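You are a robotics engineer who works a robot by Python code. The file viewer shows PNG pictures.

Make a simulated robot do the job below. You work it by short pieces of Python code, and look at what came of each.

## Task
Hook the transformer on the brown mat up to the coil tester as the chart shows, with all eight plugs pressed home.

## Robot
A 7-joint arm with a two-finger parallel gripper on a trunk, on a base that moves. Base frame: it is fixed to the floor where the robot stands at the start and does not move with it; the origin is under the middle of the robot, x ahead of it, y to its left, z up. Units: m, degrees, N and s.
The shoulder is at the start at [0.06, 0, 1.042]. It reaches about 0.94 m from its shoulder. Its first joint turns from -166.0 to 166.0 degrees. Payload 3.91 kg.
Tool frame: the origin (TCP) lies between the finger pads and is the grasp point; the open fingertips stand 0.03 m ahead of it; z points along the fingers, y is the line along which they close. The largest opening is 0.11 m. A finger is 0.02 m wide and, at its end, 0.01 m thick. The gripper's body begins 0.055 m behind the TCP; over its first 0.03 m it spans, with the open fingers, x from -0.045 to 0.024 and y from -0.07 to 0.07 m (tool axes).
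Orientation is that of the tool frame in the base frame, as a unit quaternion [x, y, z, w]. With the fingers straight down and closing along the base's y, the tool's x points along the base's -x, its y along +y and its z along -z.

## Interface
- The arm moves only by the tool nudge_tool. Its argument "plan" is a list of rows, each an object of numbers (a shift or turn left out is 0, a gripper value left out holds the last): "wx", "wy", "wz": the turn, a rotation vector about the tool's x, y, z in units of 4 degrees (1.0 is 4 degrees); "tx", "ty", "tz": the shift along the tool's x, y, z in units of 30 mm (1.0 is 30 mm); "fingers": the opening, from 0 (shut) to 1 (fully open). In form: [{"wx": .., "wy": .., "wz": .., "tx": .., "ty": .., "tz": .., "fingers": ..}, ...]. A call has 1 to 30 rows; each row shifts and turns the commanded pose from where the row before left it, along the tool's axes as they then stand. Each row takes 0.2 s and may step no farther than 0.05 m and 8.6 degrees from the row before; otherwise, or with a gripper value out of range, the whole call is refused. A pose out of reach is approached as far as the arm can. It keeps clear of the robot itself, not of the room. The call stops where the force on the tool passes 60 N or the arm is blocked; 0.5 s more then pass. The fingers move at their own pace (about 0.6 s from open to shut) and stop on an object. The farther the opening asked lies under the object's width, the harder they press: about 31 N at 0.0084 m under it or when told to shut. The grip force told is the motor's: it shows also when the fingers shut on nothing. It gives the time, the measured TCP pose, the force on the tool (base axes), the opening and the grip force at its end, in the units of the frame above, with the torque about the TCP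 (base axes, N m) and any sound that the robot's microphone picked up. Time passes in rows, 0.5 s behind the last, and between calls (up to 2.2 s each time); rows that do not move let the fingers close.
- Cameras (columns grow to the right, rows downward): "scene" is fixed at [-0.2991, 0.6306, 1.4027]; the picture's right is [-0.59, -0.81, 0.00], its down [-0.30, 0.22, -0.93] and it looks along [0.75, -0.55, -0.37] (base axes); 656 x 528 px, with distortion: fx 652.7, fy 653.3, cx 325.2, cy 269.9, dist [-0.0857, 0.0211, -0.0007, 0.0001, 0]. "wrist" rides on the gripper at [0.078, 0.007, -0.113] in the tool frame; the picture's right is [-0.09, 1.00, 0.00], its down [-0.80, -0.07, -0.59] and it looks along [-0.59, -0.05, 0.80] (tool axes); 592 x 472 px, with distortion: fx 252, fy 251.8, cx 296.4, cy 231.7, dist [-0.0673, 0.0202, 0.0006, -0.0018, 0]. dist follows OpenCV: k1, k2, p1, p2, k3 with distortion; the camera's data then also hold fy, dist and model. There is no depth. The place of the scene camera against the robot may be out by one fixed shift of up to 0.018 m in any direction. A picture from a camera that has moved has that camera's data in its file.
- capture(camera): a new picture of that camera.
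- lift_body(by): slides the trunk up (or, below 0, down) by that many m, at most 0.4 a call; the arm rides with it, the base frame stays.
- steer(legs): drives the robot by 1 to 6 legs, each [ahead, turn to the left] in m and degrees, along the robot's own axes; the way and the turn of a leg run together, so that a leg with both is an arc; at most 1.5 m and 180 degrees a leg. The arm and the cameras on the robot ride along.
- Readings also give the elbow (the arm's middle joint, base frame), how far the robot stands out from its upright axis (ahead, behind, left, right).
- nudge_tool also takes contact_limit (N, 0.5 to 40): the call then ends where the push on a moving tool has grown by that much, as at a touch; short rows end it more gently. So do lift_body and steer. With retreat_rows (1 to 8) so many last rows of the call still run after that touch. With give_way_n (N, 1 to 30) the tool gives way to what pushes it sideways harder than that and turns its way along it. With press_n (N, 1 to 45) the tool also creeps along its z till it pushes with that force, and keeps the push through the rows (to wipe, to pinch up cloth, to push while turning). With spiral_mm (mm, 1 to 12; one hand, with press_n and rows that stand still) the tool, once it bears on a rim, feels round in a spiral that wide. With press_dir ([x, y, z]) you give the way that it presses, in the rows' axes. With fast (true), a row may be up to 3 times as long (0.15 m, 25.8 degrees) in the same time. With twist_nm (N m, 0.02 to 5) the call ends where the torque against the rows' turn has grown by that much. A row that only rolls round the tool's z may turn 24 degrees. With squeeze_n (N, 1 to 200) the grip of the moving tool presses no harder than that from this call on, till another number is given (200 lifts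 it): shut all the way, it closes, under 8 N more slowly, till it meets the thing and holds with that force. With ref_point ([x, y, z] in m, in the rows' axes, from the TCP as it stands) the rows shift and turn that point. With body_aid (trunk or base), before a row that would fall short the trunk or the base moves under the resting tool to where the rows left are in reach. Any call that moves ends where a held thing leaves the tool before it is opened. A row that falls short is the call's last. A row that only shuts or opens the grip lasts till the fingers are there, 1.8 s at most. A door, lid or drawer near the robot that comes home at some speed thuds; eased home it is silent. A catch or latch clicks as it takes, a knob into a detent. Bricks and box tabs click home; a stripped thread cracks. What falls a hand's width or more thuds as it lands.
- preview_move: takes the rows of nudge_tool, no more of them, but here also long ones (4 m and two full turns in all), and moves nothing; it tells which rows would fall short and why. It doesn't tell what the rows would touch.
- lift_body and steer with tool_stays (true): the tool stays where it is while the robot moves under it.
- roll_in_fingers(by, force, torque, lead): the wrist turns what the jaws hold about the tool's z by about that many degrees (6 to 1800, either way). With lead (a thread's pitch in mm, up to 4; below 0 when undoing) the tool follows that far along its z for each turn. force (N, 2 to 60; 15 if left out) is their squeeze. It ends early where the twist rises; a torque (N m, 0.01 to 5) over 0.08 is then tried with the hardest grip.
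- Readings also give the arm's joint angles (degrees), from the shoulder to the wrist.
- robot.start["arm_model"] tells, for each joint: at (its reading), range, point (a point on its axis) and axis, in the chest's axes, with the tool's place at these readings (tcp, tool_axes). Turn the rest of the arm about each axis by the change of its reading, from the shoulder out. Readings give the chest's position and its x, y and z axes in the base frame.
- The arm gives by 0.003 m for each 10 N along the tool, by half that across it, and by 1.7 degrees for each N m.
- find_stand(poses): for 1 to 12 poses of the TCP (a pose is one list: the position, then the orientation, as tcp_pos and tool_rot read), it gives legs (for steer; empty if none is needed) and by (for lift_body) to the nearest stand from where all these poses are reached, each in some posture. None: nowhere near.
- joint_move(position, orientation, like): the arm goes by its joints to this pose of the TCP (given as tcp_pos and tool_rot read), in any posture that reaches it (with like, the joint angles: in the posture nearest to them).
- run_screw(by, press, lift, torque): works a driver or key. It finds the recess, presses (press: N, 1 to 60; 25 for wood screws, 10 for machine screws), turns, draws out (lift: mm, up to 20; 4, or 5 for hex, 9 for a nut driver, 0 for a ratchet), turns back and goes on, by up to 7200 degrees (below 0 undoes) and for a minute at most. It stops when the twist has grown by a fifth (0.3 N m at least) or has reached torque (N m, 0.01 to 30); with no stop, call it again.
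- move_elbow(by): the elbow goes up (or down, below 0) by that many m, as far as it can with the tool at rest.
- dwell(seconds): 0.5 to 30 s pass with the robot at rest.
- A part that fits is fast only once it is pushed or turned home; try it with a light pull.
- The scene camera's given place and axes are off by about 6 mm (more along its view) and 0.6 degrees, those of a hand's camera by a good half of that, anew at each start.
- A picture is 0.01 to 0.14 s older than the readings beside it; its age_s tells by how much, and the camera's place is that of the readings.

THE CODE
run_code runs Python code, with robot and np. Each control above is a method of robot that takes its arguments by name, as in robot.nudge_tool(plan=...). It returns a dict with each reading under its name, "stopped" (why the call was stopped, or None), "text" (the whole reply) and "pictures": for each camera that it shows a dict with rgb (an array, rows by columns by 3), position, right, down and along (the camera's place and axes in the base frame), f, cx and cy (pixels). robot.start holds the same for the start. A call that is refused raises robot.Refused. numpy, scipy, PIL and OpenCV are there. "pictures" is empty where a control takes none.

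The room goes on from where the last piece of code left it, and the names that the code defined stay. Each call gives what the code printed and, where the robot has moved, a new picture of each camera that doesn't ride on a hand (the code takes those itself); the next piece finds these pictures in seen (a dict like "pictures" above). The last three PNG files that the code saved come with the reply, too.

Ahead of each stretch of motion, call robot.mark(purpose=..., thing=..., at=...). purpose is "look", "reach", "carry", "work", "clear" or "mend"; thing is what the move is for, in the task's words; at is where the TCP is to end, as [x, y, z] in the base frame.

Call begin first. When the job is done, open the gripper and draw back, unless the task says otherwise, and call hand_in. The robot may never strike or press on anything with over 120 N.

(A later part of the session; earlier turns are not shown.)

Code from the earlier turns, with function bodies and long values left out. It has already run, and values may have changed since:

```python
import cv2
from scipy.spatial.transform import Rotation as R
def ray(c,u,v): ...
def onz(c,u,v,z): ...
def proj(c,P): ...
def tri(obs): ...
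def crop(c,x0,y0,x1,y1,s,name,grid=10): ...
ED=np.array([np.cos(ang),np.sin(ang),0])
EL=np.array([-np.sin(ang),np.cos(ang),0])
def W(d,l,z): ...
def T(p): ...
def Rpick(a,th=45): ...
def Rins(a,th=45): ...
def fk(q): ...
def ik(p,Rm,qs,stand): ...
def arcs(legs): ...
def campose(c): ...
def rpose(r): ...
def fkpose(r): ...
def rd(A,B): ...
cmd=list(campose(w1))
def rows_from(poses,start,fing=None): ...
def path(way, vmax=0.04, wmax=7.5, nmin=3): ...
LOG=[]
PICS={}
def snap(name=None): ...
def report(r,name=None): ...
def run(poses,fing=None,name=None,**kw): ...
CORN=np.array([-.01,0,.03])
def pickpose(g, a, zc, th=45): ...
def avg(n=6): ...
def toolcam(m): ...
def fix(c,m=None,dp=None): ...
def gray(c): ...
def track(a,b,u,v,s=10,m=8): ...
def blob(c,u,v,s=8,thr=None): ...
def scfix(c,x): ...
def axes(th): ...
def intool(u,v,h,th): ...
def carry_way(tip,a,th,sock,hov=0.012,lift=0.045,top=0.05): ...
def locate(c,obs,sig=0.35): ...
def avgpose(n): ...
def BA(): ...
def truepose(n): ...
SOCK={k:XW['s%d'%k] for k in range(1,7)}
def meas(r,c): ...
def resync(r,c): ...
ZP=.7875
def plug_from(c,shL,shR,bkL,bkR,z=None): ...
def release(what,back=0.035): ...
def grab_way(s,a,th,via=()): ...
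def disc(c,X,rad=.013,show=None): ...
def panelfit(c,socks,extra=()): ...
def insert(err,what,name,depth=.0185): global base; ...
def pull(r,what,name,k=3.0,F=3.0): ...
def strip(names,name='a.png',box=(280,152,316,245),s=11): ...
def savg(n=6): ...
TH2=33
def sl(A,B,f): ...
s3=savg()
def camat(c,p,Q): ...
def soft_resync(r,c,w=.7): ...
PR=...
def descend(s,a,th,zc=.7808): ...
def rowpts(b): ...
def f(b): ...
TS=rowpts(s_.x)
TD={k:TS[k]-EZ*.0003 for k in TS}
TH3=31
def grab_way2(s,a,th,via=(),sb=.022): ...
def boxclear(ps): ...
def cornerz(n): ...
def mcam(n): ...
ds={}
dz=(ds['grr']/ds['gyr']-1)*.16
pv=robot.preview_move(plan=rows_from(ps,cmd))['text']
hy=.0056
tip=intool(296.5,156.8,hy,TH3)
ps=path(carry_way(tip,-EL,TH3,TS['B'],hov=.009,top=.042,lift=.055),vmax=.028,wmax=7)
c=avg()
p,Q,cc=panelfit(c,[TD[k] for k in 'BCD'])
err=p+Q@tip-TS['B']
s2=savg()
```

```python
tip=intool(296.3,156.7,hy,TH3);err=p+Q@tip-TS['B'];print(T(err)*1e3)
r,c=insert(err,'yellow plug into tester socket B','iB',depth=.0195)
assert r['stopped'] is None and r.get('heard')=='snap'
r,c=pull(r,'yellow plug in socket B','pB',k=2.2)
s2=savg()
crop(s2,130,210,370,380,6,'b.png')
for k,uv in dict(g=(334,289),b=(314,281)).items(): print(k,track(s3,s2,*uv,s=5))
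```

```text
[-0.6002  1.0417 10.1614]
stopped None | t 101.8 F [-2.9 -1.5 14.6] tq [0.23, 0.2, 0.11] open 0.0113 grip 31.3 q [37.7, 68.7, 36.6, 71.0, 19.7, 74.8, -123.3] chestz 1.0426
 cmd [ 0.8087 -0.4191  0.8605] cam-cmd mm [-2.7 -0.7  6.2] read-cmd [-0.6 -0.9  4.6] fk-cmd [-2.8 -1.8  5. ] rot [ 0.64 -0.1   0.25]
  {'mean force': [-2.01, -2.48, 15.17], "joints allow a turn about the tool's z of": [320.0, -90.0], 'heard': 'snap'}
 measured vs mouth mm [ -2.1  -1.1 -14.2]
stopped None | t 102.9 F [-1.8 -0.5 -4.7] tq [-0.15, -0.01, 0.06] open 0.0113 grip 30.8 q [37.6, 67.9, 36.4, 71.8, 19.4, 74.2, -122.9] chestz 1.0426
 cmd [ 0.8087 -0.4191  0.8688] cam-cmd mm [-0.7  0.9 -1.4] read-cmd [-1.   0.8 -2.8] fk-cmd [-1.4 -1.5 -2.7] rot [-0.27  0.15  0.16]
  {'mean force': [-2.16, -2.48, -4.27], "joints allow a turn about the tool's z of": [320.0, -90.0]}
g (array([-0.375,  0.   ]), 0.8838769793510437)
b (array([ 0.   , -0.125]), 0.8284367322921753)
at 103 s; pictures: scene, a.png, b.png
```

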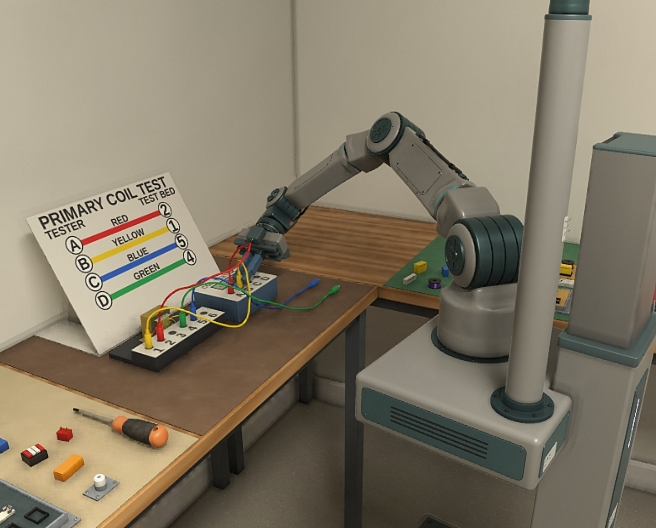

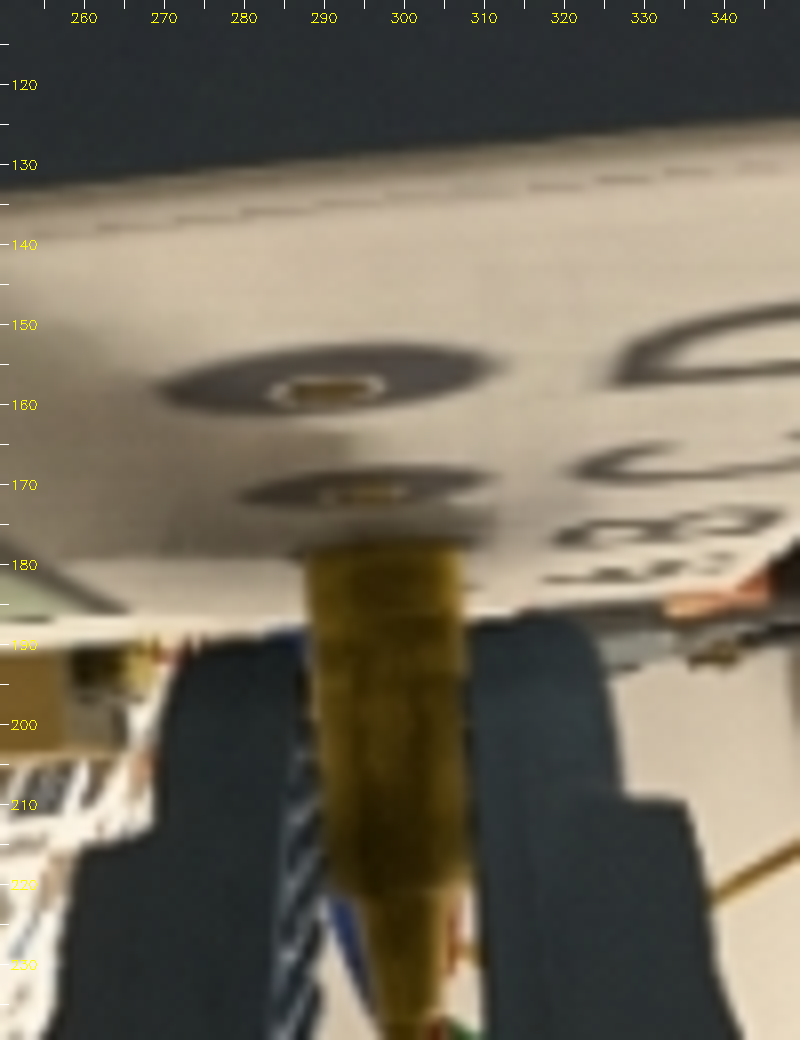

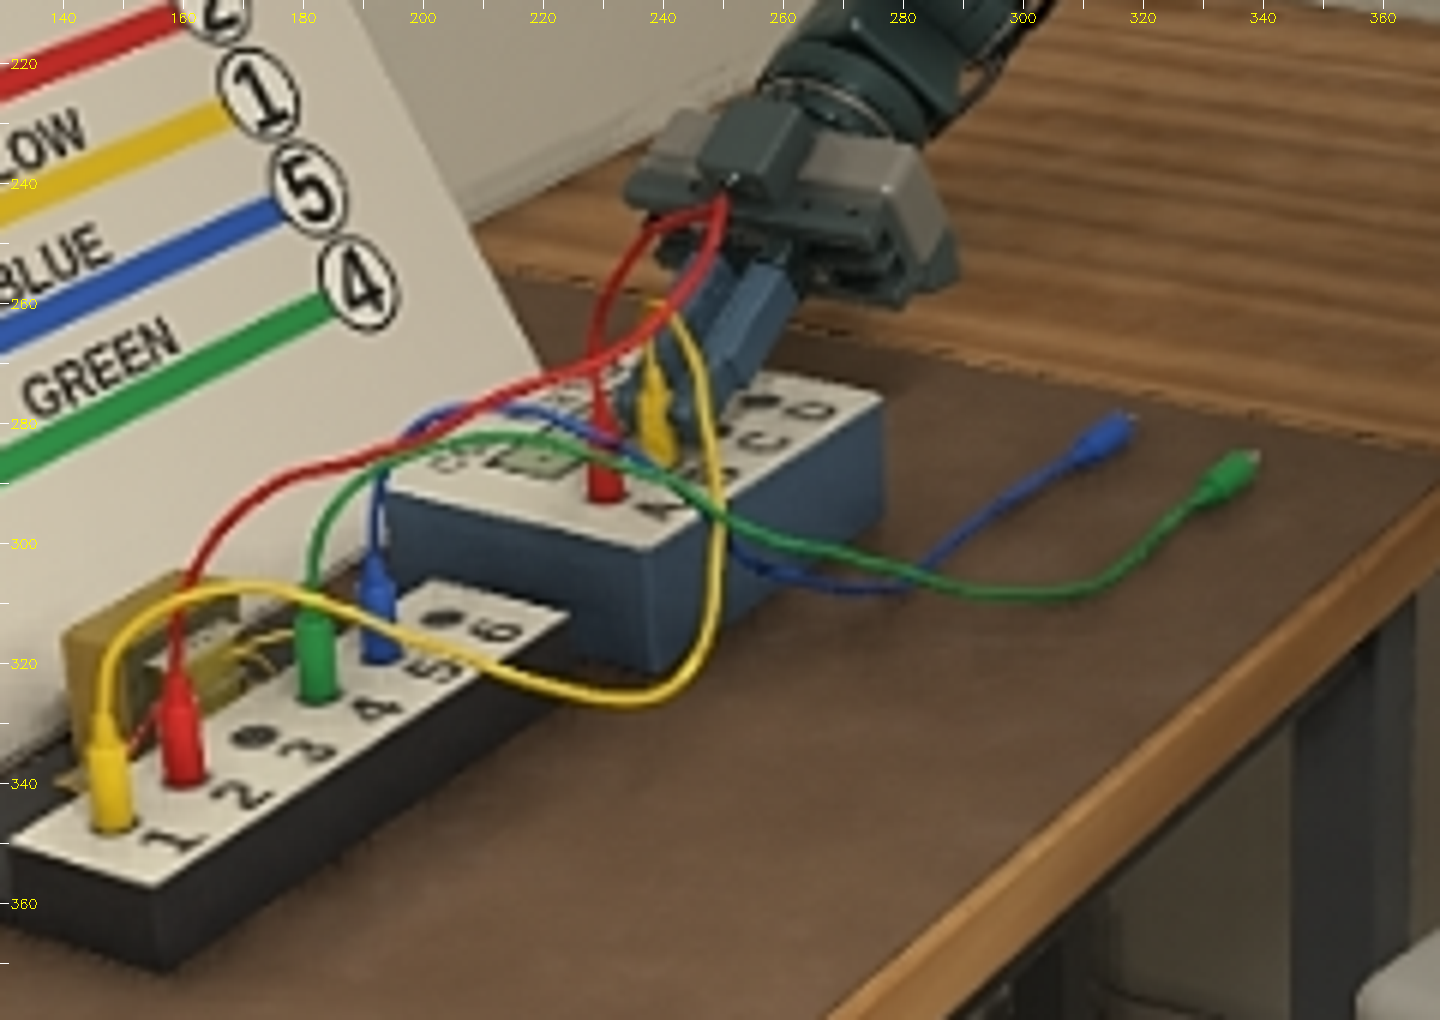

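```python
r,c=release('yellow plug in socket B');PICS['cB']=c
crop(c,200,90,400,275,6,'a.png',5)
s5=savg(10)
crop(s3,295,270,350,302,22,'w.png',5);crop(s5,295,270,350,302,22,'b.png',5)
def mask_axis(c,box,col):
    a=cv2.resize(c['rgb'][box[1]:box[3],box[0]:box[2]].astype(np.float32),None,fx=8,fy=8,interpolation=cv2.INTER_CUBIC)
    m=(a[...,2]-a[...,0]) if col=='b' else (a[...,1]-a[...,0])
    m=(m>(m.max()+np.median(m))/2).astype(np.uint8);m=cv2.morphologyEx(m,cv2.MORPH_OPEN,cv2.getStructuringElement(cv2.MORPH_ELLIPSE,(25,25)))
    ys,xs=np.nonzero(m);X=np.stack([xs,ys],1)/8+[box[0]-.44,box[1]-.44];w_,v=np.linalg.eigh(np.cov(X.T));return X.mean(0),np.degrees(np.arctan2(v[1,1],v[0,1]))%180
for s_ in(s3,s5): print(mask_axis(s_,(300,272,324,292),'b'),mask_axis(s_,(322,279,344,298),'g'))
```

```text
stopped None | t 104.8 F [-0.4  0.4  0.1] tq [0.01, 0.0, -0.02] open 0.0257 grip 0.1 q [38.7, 67.6, 36.2, 67.7, 18.8, 79.1, -122.0] chestz 1.0428
 cmd [ 0.8087 -0.4491  0.8868] cam-cmd mm [-0.9  0.5 -0.1] read-cmd [-1.2  0.2 -2. ] fk-cmd [-0.7 -0.7 -1.1] rot [-0.4   0.25  0.18]
  {"joints allow a turn about the tool's z of": [320.0, -90.0]}
(array([312.9518, 282.9258]), np.float64(144.95972921373223)) (array([333.391 , 289.7729]), np.float64(141.24945105892473))
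(array([312.9994, 282.9315]), np.float64(145.02757346385548)) (array([333.6364, 289.3573]), np.float64(141.20141580302018))
at 105 s; pictures: scene, a.png, w.png, b.png
```

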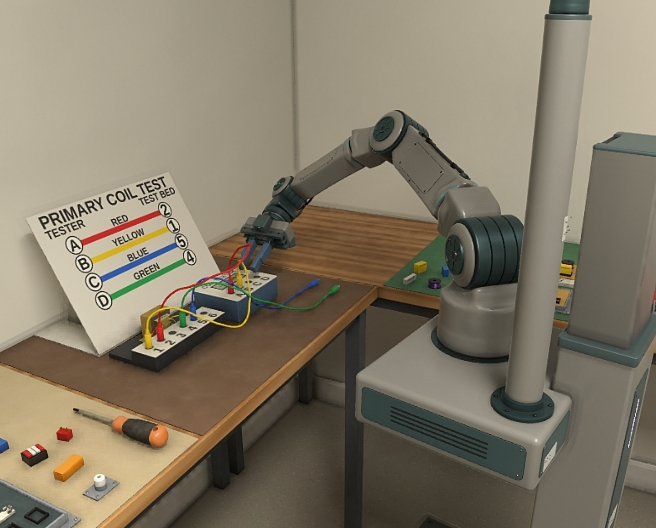

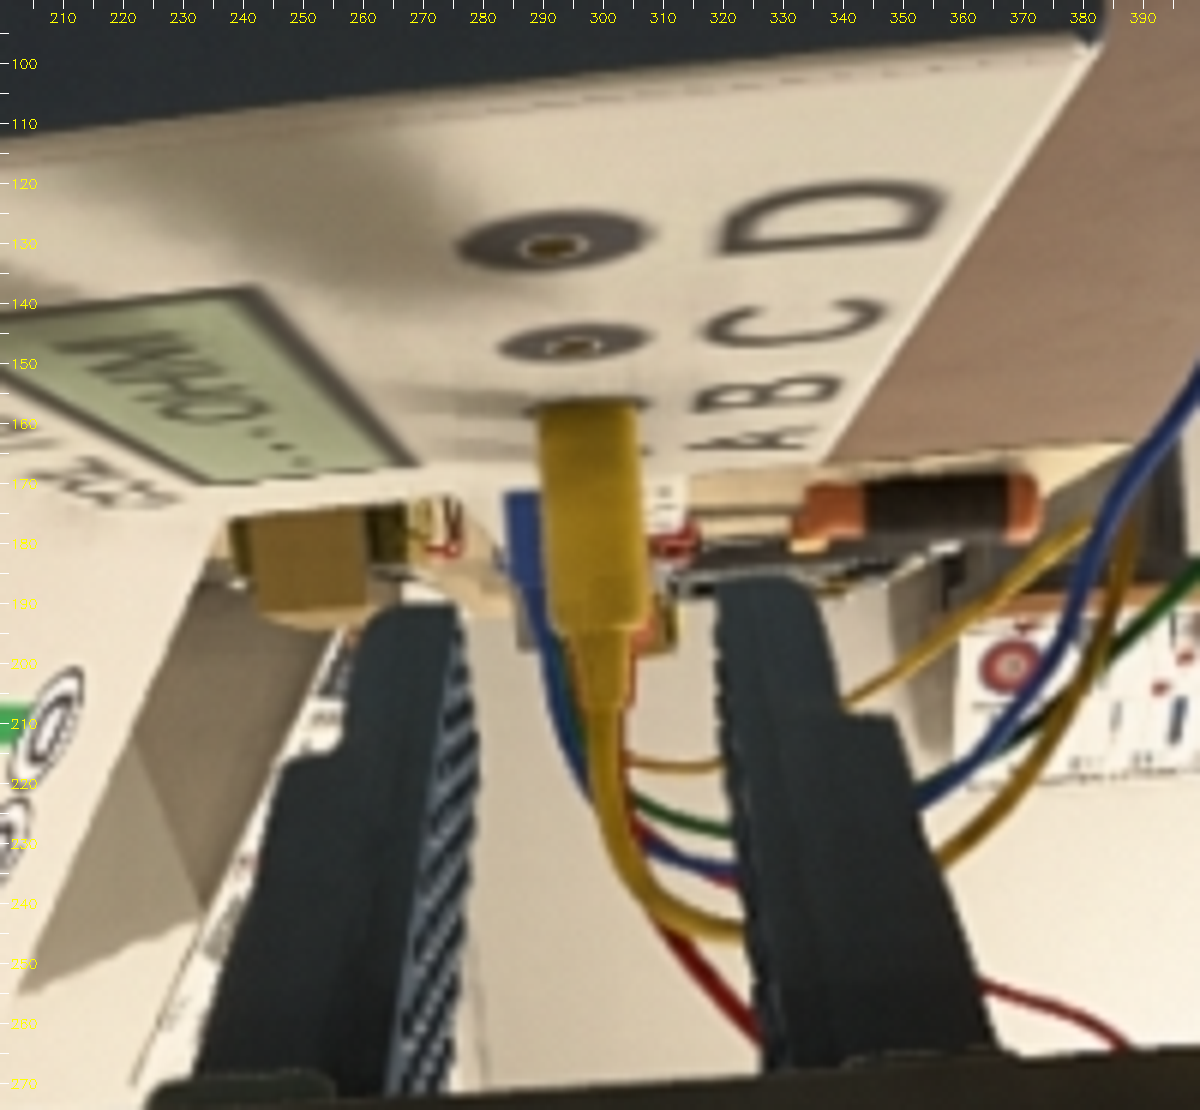

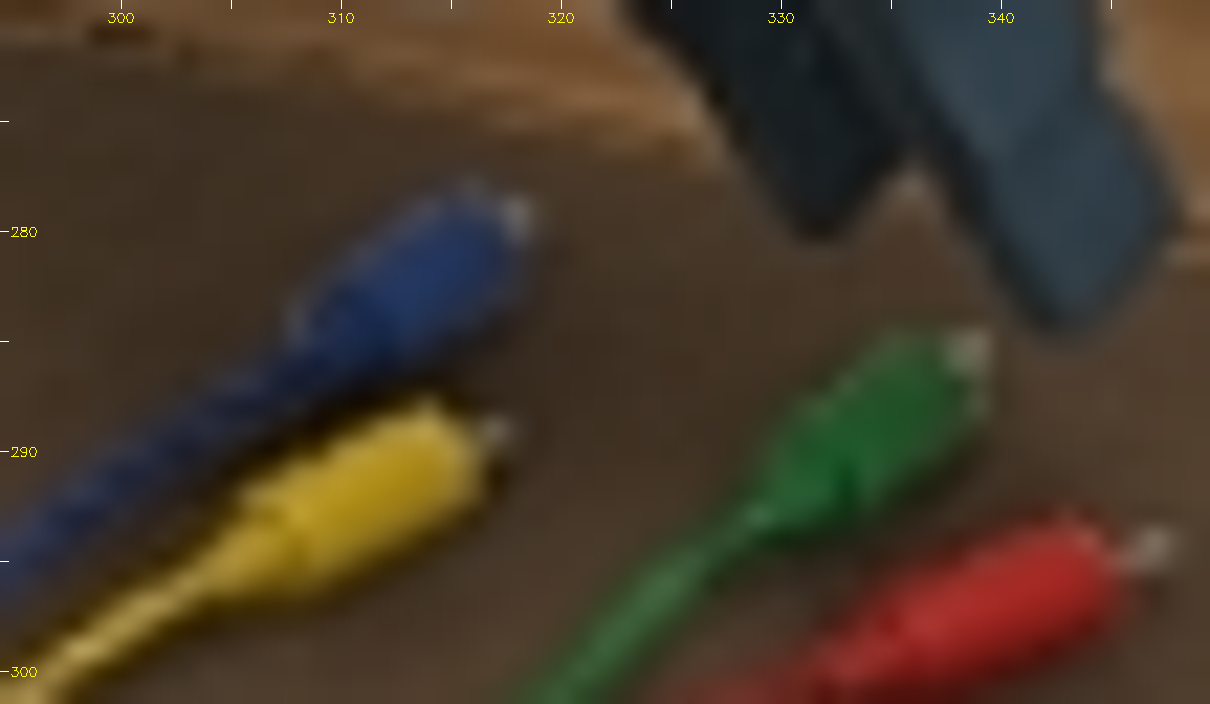

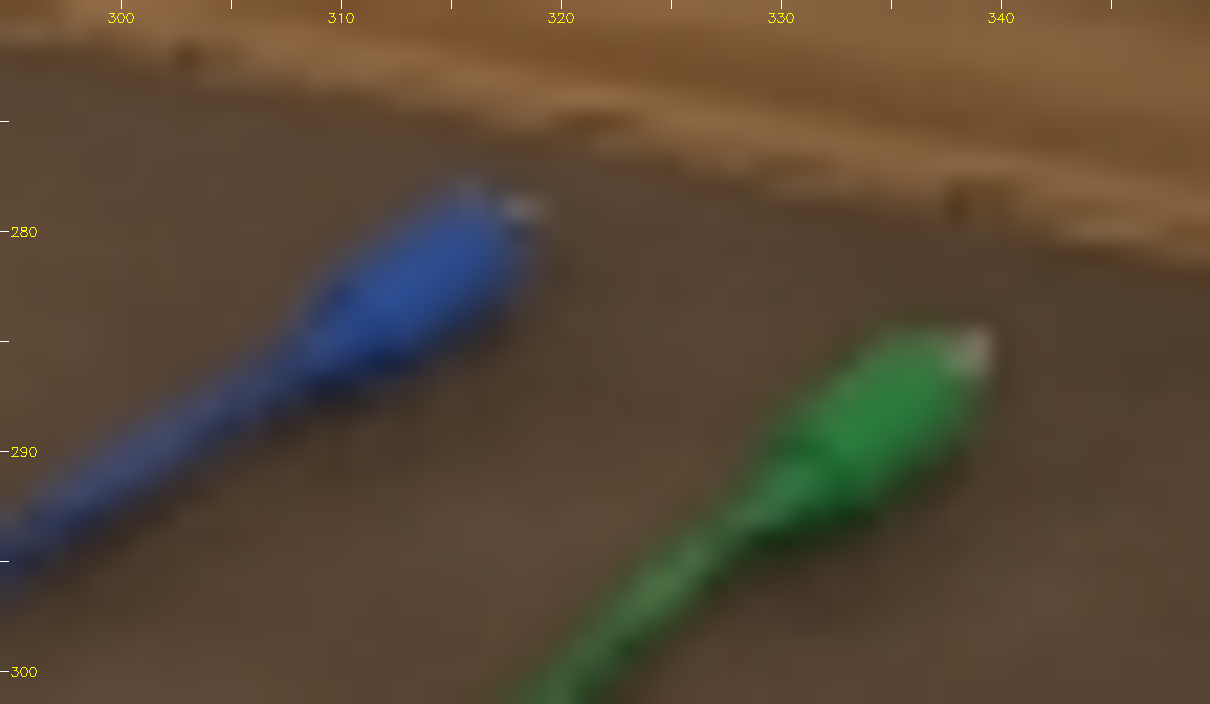

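```python
cmd[0]=cmd[0]+W(-.0006,0,0)
s,a=PR['b'];s=s+W(-.0005,-.0003,0);ZC=.7803
ps=grab_way2(s,a,TH2,via=[(W(.77,-.535,.915),sl(cmd[1],Rpick(a,TH2),.42))])
pv=robot.preview_move(plan=rows_from(ps,cmd))['text'];bc=boxclear(ps);print(bc,pv);assert pv.startswith('every') and bc.min()>10
robot.mark(purpose='reach',thing='blue lead, tester plug',at=list(ps[-1][0]))
r,c=run(ps+[ps[-1],ps[-1]],[None]*(len(ps)+1)+[0],'gbr')
c=avg();PICS['gbr']=c;print(cornerz('gbr'))
crop(c,250,120,430,275,7,'a.png',5)
crop(PICS['cB'],90,70,410,200,5,'b.png',5)
```

```text
[26. 30. 36. 40. 48. 57. 60. 63. 68. 73. 79. 80. 60. 41. 28. 25. 24. 24. 24.] every row is in reach
stopped None | t 109.2 F [-0.1  0.4  0.5] tq [-0.03, 0.0, 0.01] open 0.0119 grip 31.0 q [-4.0, 48.9, -16.8, 103.5, -45.7, 27.3, -63.9] chestz 1.0428
 cmd [ 0.7284 -0.574   0.8109] cam-cmd mm [-1.2  1.2  1.7] read-cmd [ 0.2  1.  -0.7] fk-cmd [-0.  -0.9  1.1] rot [ 0.18  0.09 -0.  ]
  {'mean force': [-0.06, -0.42, 0.14], "joints allow a turn about the tool's z of": [330.0, -120.0]}
0.7809599894845016
at 109 s; pictures: scene, a.png, b.png
```

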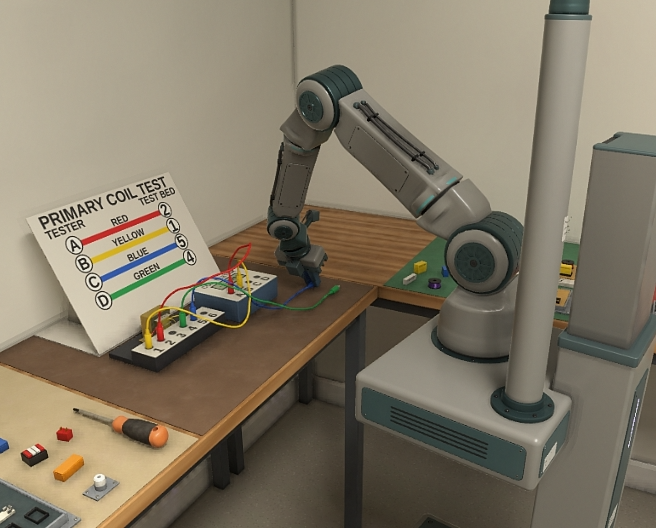

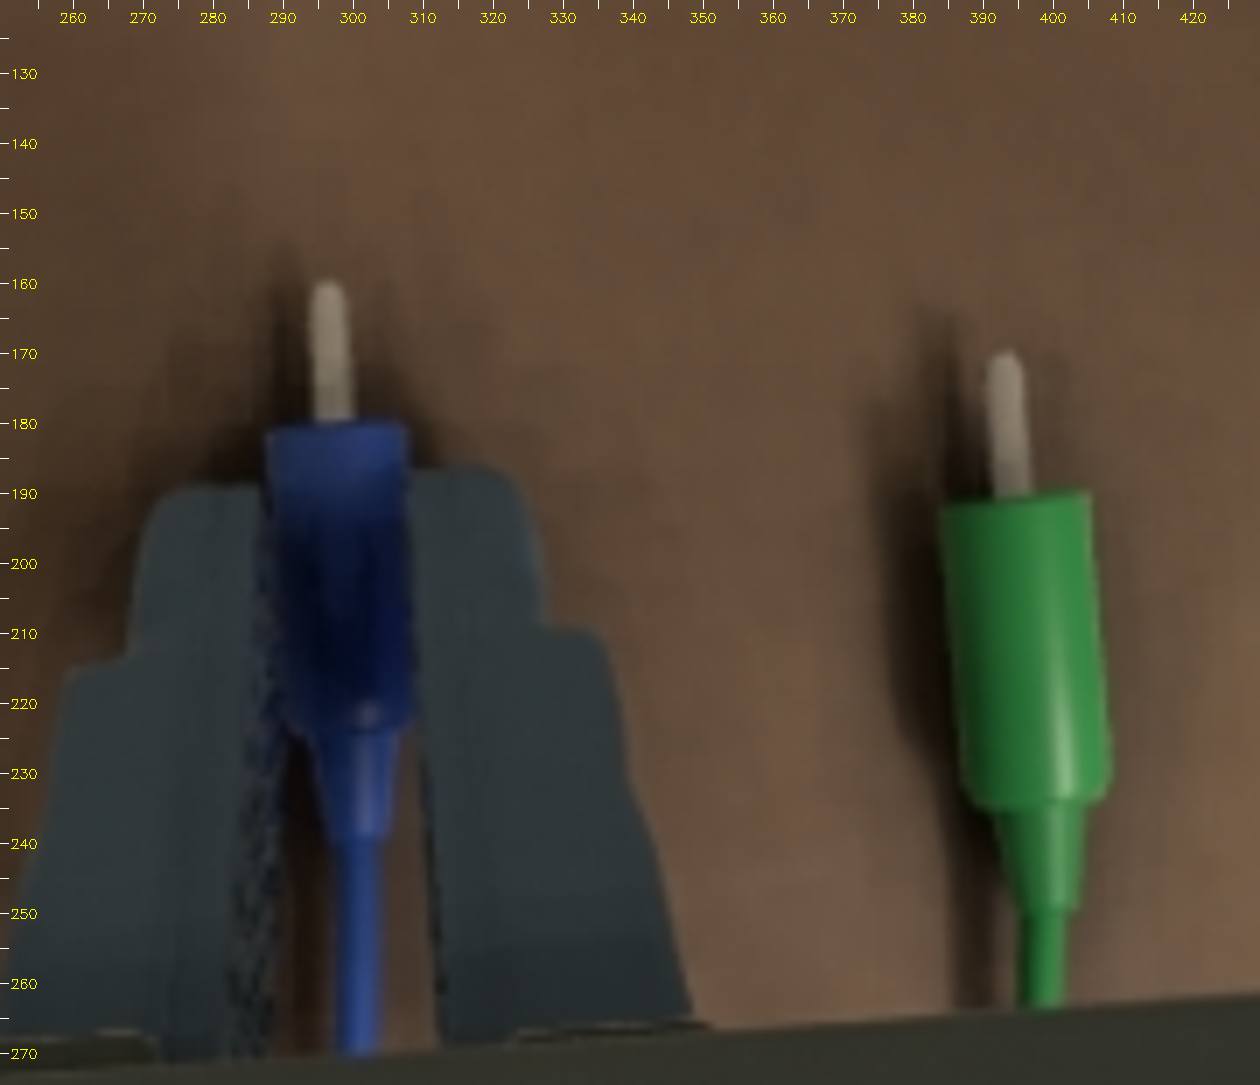

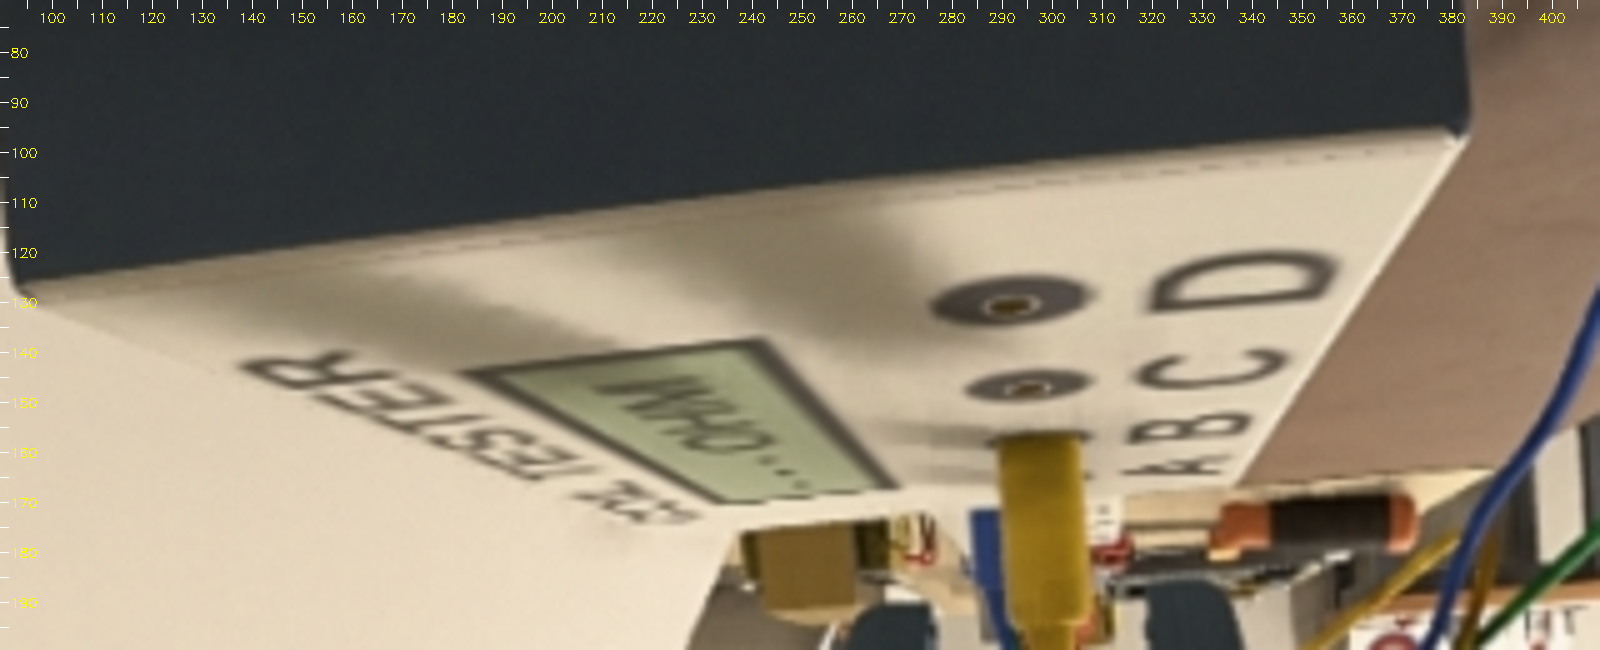

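```python
_,_,refB=panelfit(PICS['hB'],[TD[k] for k in 'BCD'])
ZD=TD['A'][2]
def rect(c,X,rd_,rl,s=.00025):
    dd,ll=np.meshgrid(np.arange(-rd_,rd_+1e-9,s),np.arange(-rl,rl+1e-9,s))
    uv=proj(c,(X+dd[...,None]*ED+ll[...,None]*EL).reshape(-1,3)).reshape(*dd.shape,2).astype(np.float32)
    return cv2.remap(gray(c),uv[...,0],uv[...,1],cv2.INTER_CUBIC,borderMode=cv2.BORDER_REPLICATE)
def hp(A): return cv2.GaussianBlur(A,(0,0),2)-cv2.GaussianBlur(A,(0,0),25)
FE={'Dl':(W(.785,-.461,ZD),.012,.014),'disp':(W(.836,-.445,ZD),.009,.012),'disp2':(W(.857,-.445,ZD),.009,.012),'R':(W(.876,-.448,ZD),.010,.014),'Cl':(W(.785,-.427,ZD),.012,.014)}
def printobs(cc):
    out=[]
    for k,(X,a,b) in FE.items():
        m=.004;Tm=hp(rect(refB,X,a+m,b+m))[16:-16,16:-16];B=hp(rect(cc,X,a+m,b+m))
        rr=cv2.matchTemplate(B,Tm,cv2.TM_CCOEFF_NORMED);_,mx,_,loc=cv2.minMaxLoc(rr);off=(np.array(loc)-16)*.00025
        print('  ',k,off*1e3,round(mx,2))
        if mx>.8: out.append((X,proj(cc,X+off[0]*ED+off[1]*EL)[0]))
    return out
hb_=.0068
tip=intool(296.3,159.5,hb_,TH2)
ps=path(carry_way(tip,-EL,TH2,TS['C'],hov=.009,top=.042,lift=.055),vmax=.028,wmax=7)
pv=robot.preview_move(plan=rows_from(ps,cmd))['text'];bc=boxclear(ps);print(bc,pv);assert pv.startswith('every') and bc.min()>10
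print([ (T(p+Q@tip)).round(3).tolist() for p,Q in ps[5:11]])
robot.mark(purpose='carry',thing='blue plug to tester socket C',at=list(ps[-1][0]))
r,c=run(ps,None,'hC')
c=avg();PICS['hC']=c
crop(c,110,70,410,240,5,'w.png',5)
strip(['gbr','hC'],'a.png',box=(280,148,316,245))
p,Q,cc=panelfit(c,[TD[k] for k in 'CD']);print('tip-sock mm',(T(p+Q@tip-TS['C'])*1e3).round(1))
p,Q,cc=panelfit(c,[TD[k] for k in 'CD'],extra=printobs(cc))
err=p+Q@tip-TS['C'];print('tip-sock mm',(T(err)*1e3).round(1))
s2=savg();crop(s2,130,190,370,380,5,'b.png')
```

```text
dp [ 1.   0.  -1.7] [-0.02 -0.01  0.06] res px [ 0.1  0.  -0.  -0.1 -0.   0. ]
  disc [294. 140.] [15.7 15.9]
  disc [290.2 122.2] [15.7 15.8]
  disc [283.5  91.8] [15.5 15.7]
 dp [ 1.1  0.4 -1.8] [-0.05 -0.01  0.05] res px [ 0.  -0.1 -0.  -0.  -0.   0. ]
[24. 31. 55. 75. 65. 58. 56. 59. 60. 58. 57. 54. 48. 43. 32. 27.] every row is in reach
[[0.747, -0.568, 0.864], [0.755, -0.55, 0.871], [0.763, -0.531, 0.876], [0.771, -0.512, 0.879], [0.778, -0.495, 0.878], [0.786, -0.478, 0.876]]
stopped None | t 112.9 F [-0.7 -0.2  0.2] tq [0.02, -0.01, -0.02] open 0.0118 grip 30.9 q [39.2, 67.0, 37.5, 68.2, 16.8, 78.0, -120.9] chestz 1.0428
 cmd [ 0.8079 -0.4506  0.8893] cam-cmd mm [0.9 1.3 1.1] read-cmd [ 1.3  1.5 -0.5] fk-cmd [ 1.1  0.1 -0. ] rot [ 0.03 -0.05  0.13]
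  {"joints allow a turn about the tool's z of": [320.0, -90.0]}
 dp [ 0.4  0.1 -0.2] [-0.   -0.   -0.02] res px [-0. -0.  0.  0.]
  disc [297.1 142.7] [15.7 15.8]
  disc [294.  123.3] [15.5 15.8]
 dp [ 0.4  0.  -0.1] [-0.   -0.   -0.01] res px [-0. -0.  0.  0.]
tip-sock mm [ 1.3  1.4 10. ]
   Dl [0. 0.] 1.0
   disp [0.25 0.  ] 0.98
   disp2 [0.25 0.  ] 0.98
   R [0.25 0.  ] 0.97
   Cl [0. 0.] 0.99
 dp [ 0.4  0.5 -0.3] [ 0.02 -0.01 -0.02] res px [-0.1  0.  -0.1 -0.   0.  -0.   0.2 -0.   0.  -0.  -0.1  0.   0.   0. ]
  disc [297.1 142.7] [15.7 15.7]
  disc [294.  123.3] [15.5 15.8]
 dp [ 0.4  0.5 -0.3] [ 0.02 -0.01 -0.02] res px [-0.1  0.  -0.1 -0.   0.  -0.   0.2 -0.   0.  -0.  -0.1  0.   0.   0. ]
tip-sock mm [1.3 1.8 9.9]
at 113 s; pictures: scene, w.png, a.png, b.png
```

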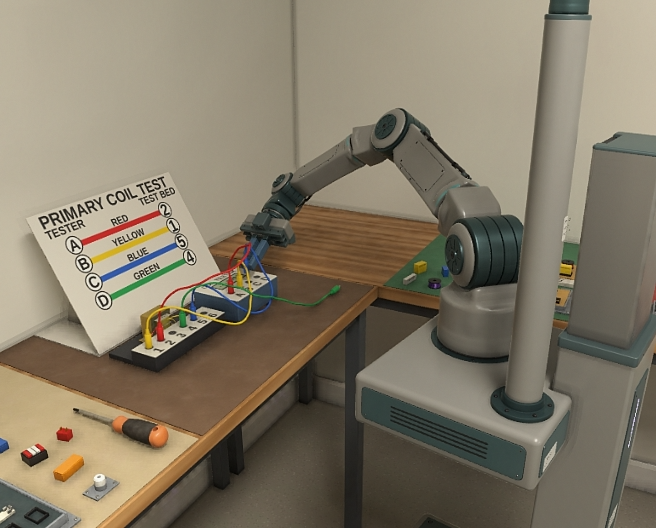

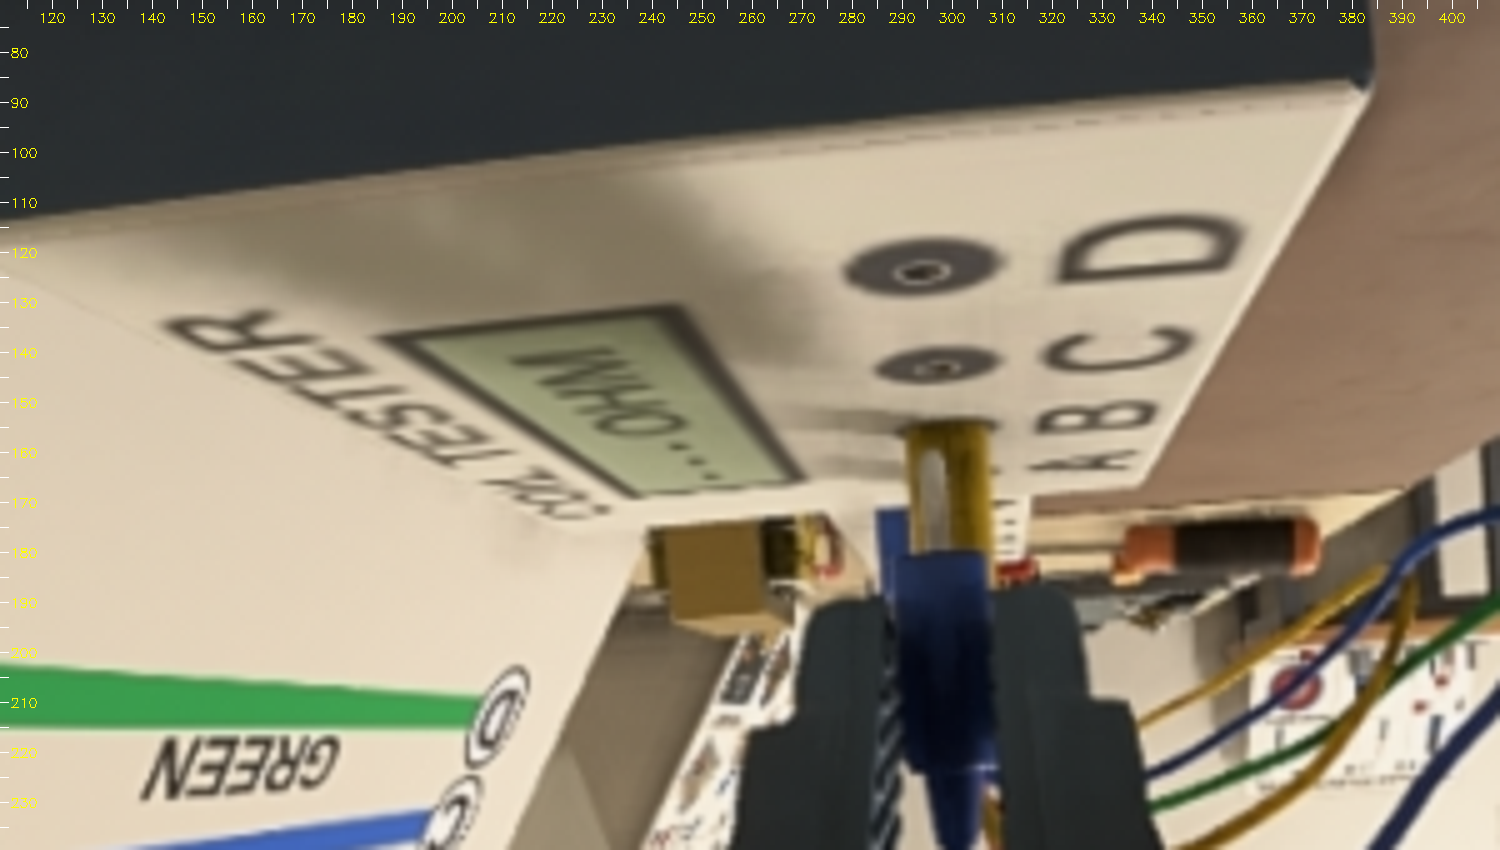

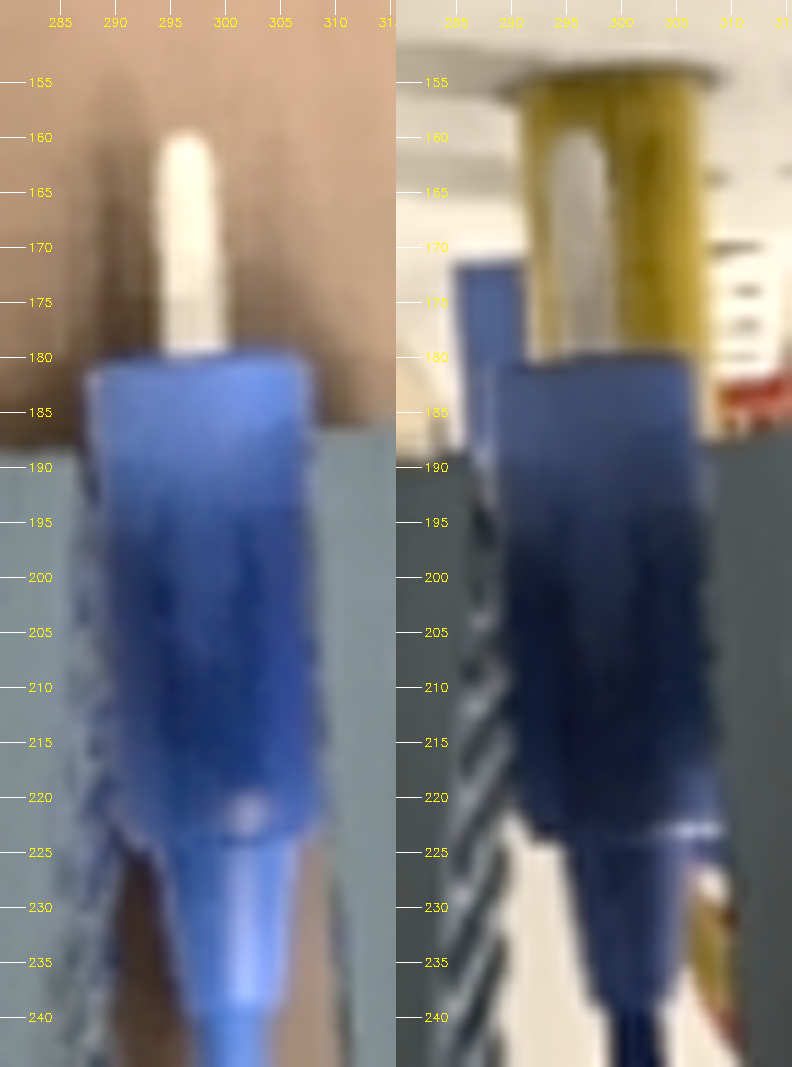

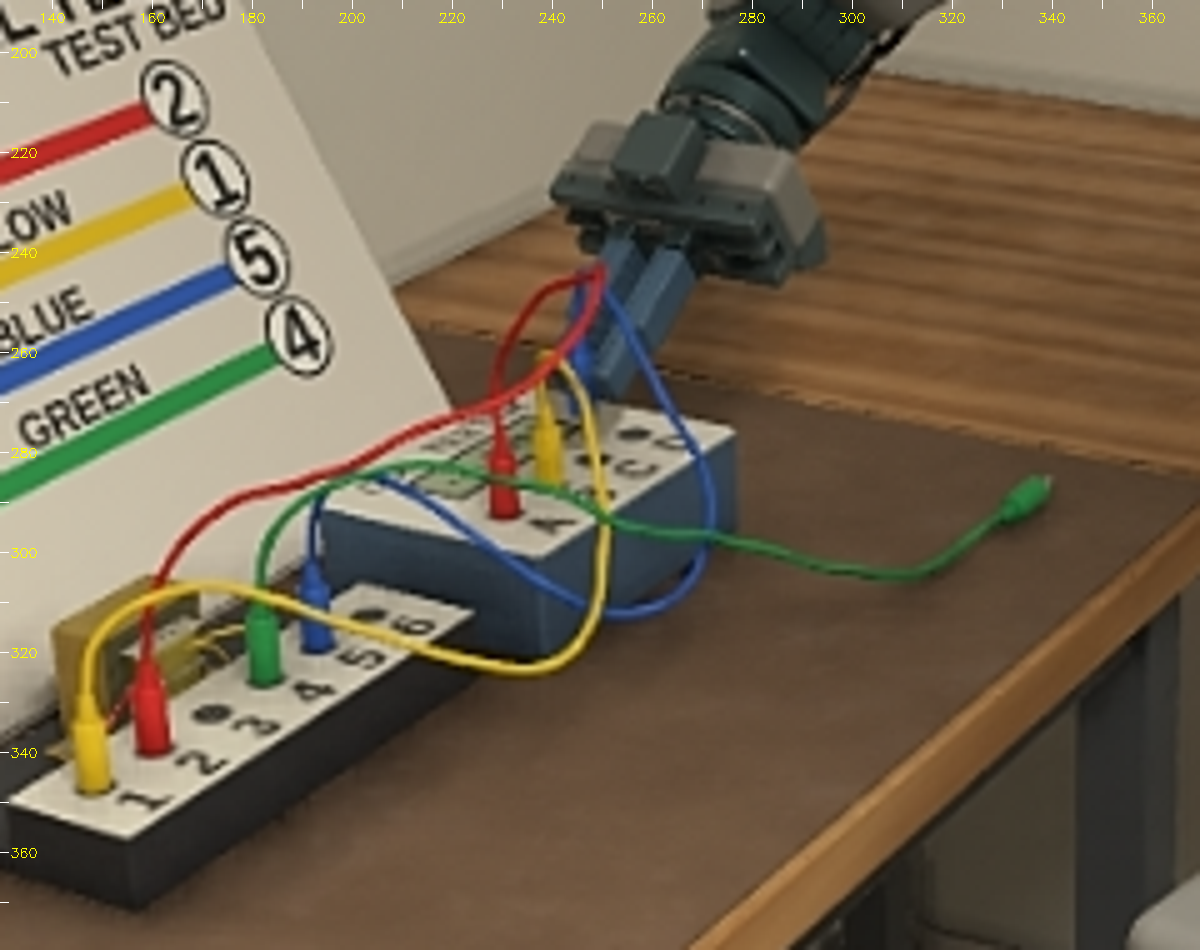

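```python
err=W(.0015,.0021,.0099)
r,c=insert(err,'blue plug into tester socket C','iC',depth=.0195)
assert r['stopped'] is None and r.get('heard')=='snap'
r,c=pull(r,'blue plug in socket C','pC',k=2.25)
s6=savg(10)
crop(s6,130,210,370,380,6,'b.png');crop(s6,295,270,350,302,22,'w.png',5)
for s_ in(s5,s6): print(mask_axis(s_,(322,279,344,298),'g'))
```

```text
stopped None | t 115.8 F [-0.9 -0.3 14.3] tq [0.28, 0.21, 0.02] open 0.0118 grip 31.0 q [38.6, 69.3, 35.7, 67.0, 17.6, 77.9, -123.2] chestz 1.0424
 cmd [ 0.8064 -0.4527  0.8599] cam-cmd mm [0.7 0.2 6.9] read-cmd [0.  0.3 4.6] fk-cmd [ 0.4 -0.3  6.1] rot [ 0.73 -0.23  0.18]
  {'mean force': [-0.47, -0.21, 13.65], "joints allow a turn about the tool's z of": [320.0, -90.0], 'heard': 'snap'}
 measured vs mouth mm [  0.4   0.1 -13.6]
stopped None | t 116.9 F [-0.2  0.4 -3.3] tq [-0.01, 0.01, 0.01] open 0.0118 grip 30.9 q [38.6, 68.7, 35.6, 67.7, 17.4, 77.3, -122.9] chestz 1.042
 cmd [ 0.8064 -0.4527  0.8673] cam-cmd mm [-0.1  1.8 -0.9] read-cmd [ 0.2  0.8 -2.4] fk-cmd [ 2.   0.  -1.3] rot [-0.06  0.04  0.14]
  {'mean force': [-0.68, 0.21, -1.75], "joints allow a turn about the tool's z of": [320.0, -90.0]}
(array([333.6364, 289.3573]), np.float64(141.20141580302018))
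(array([334.3479, 289.4648]), np.float64(141.0354262961941))
at 117 s; pictures: scene, a.png, b.png, w.png
```

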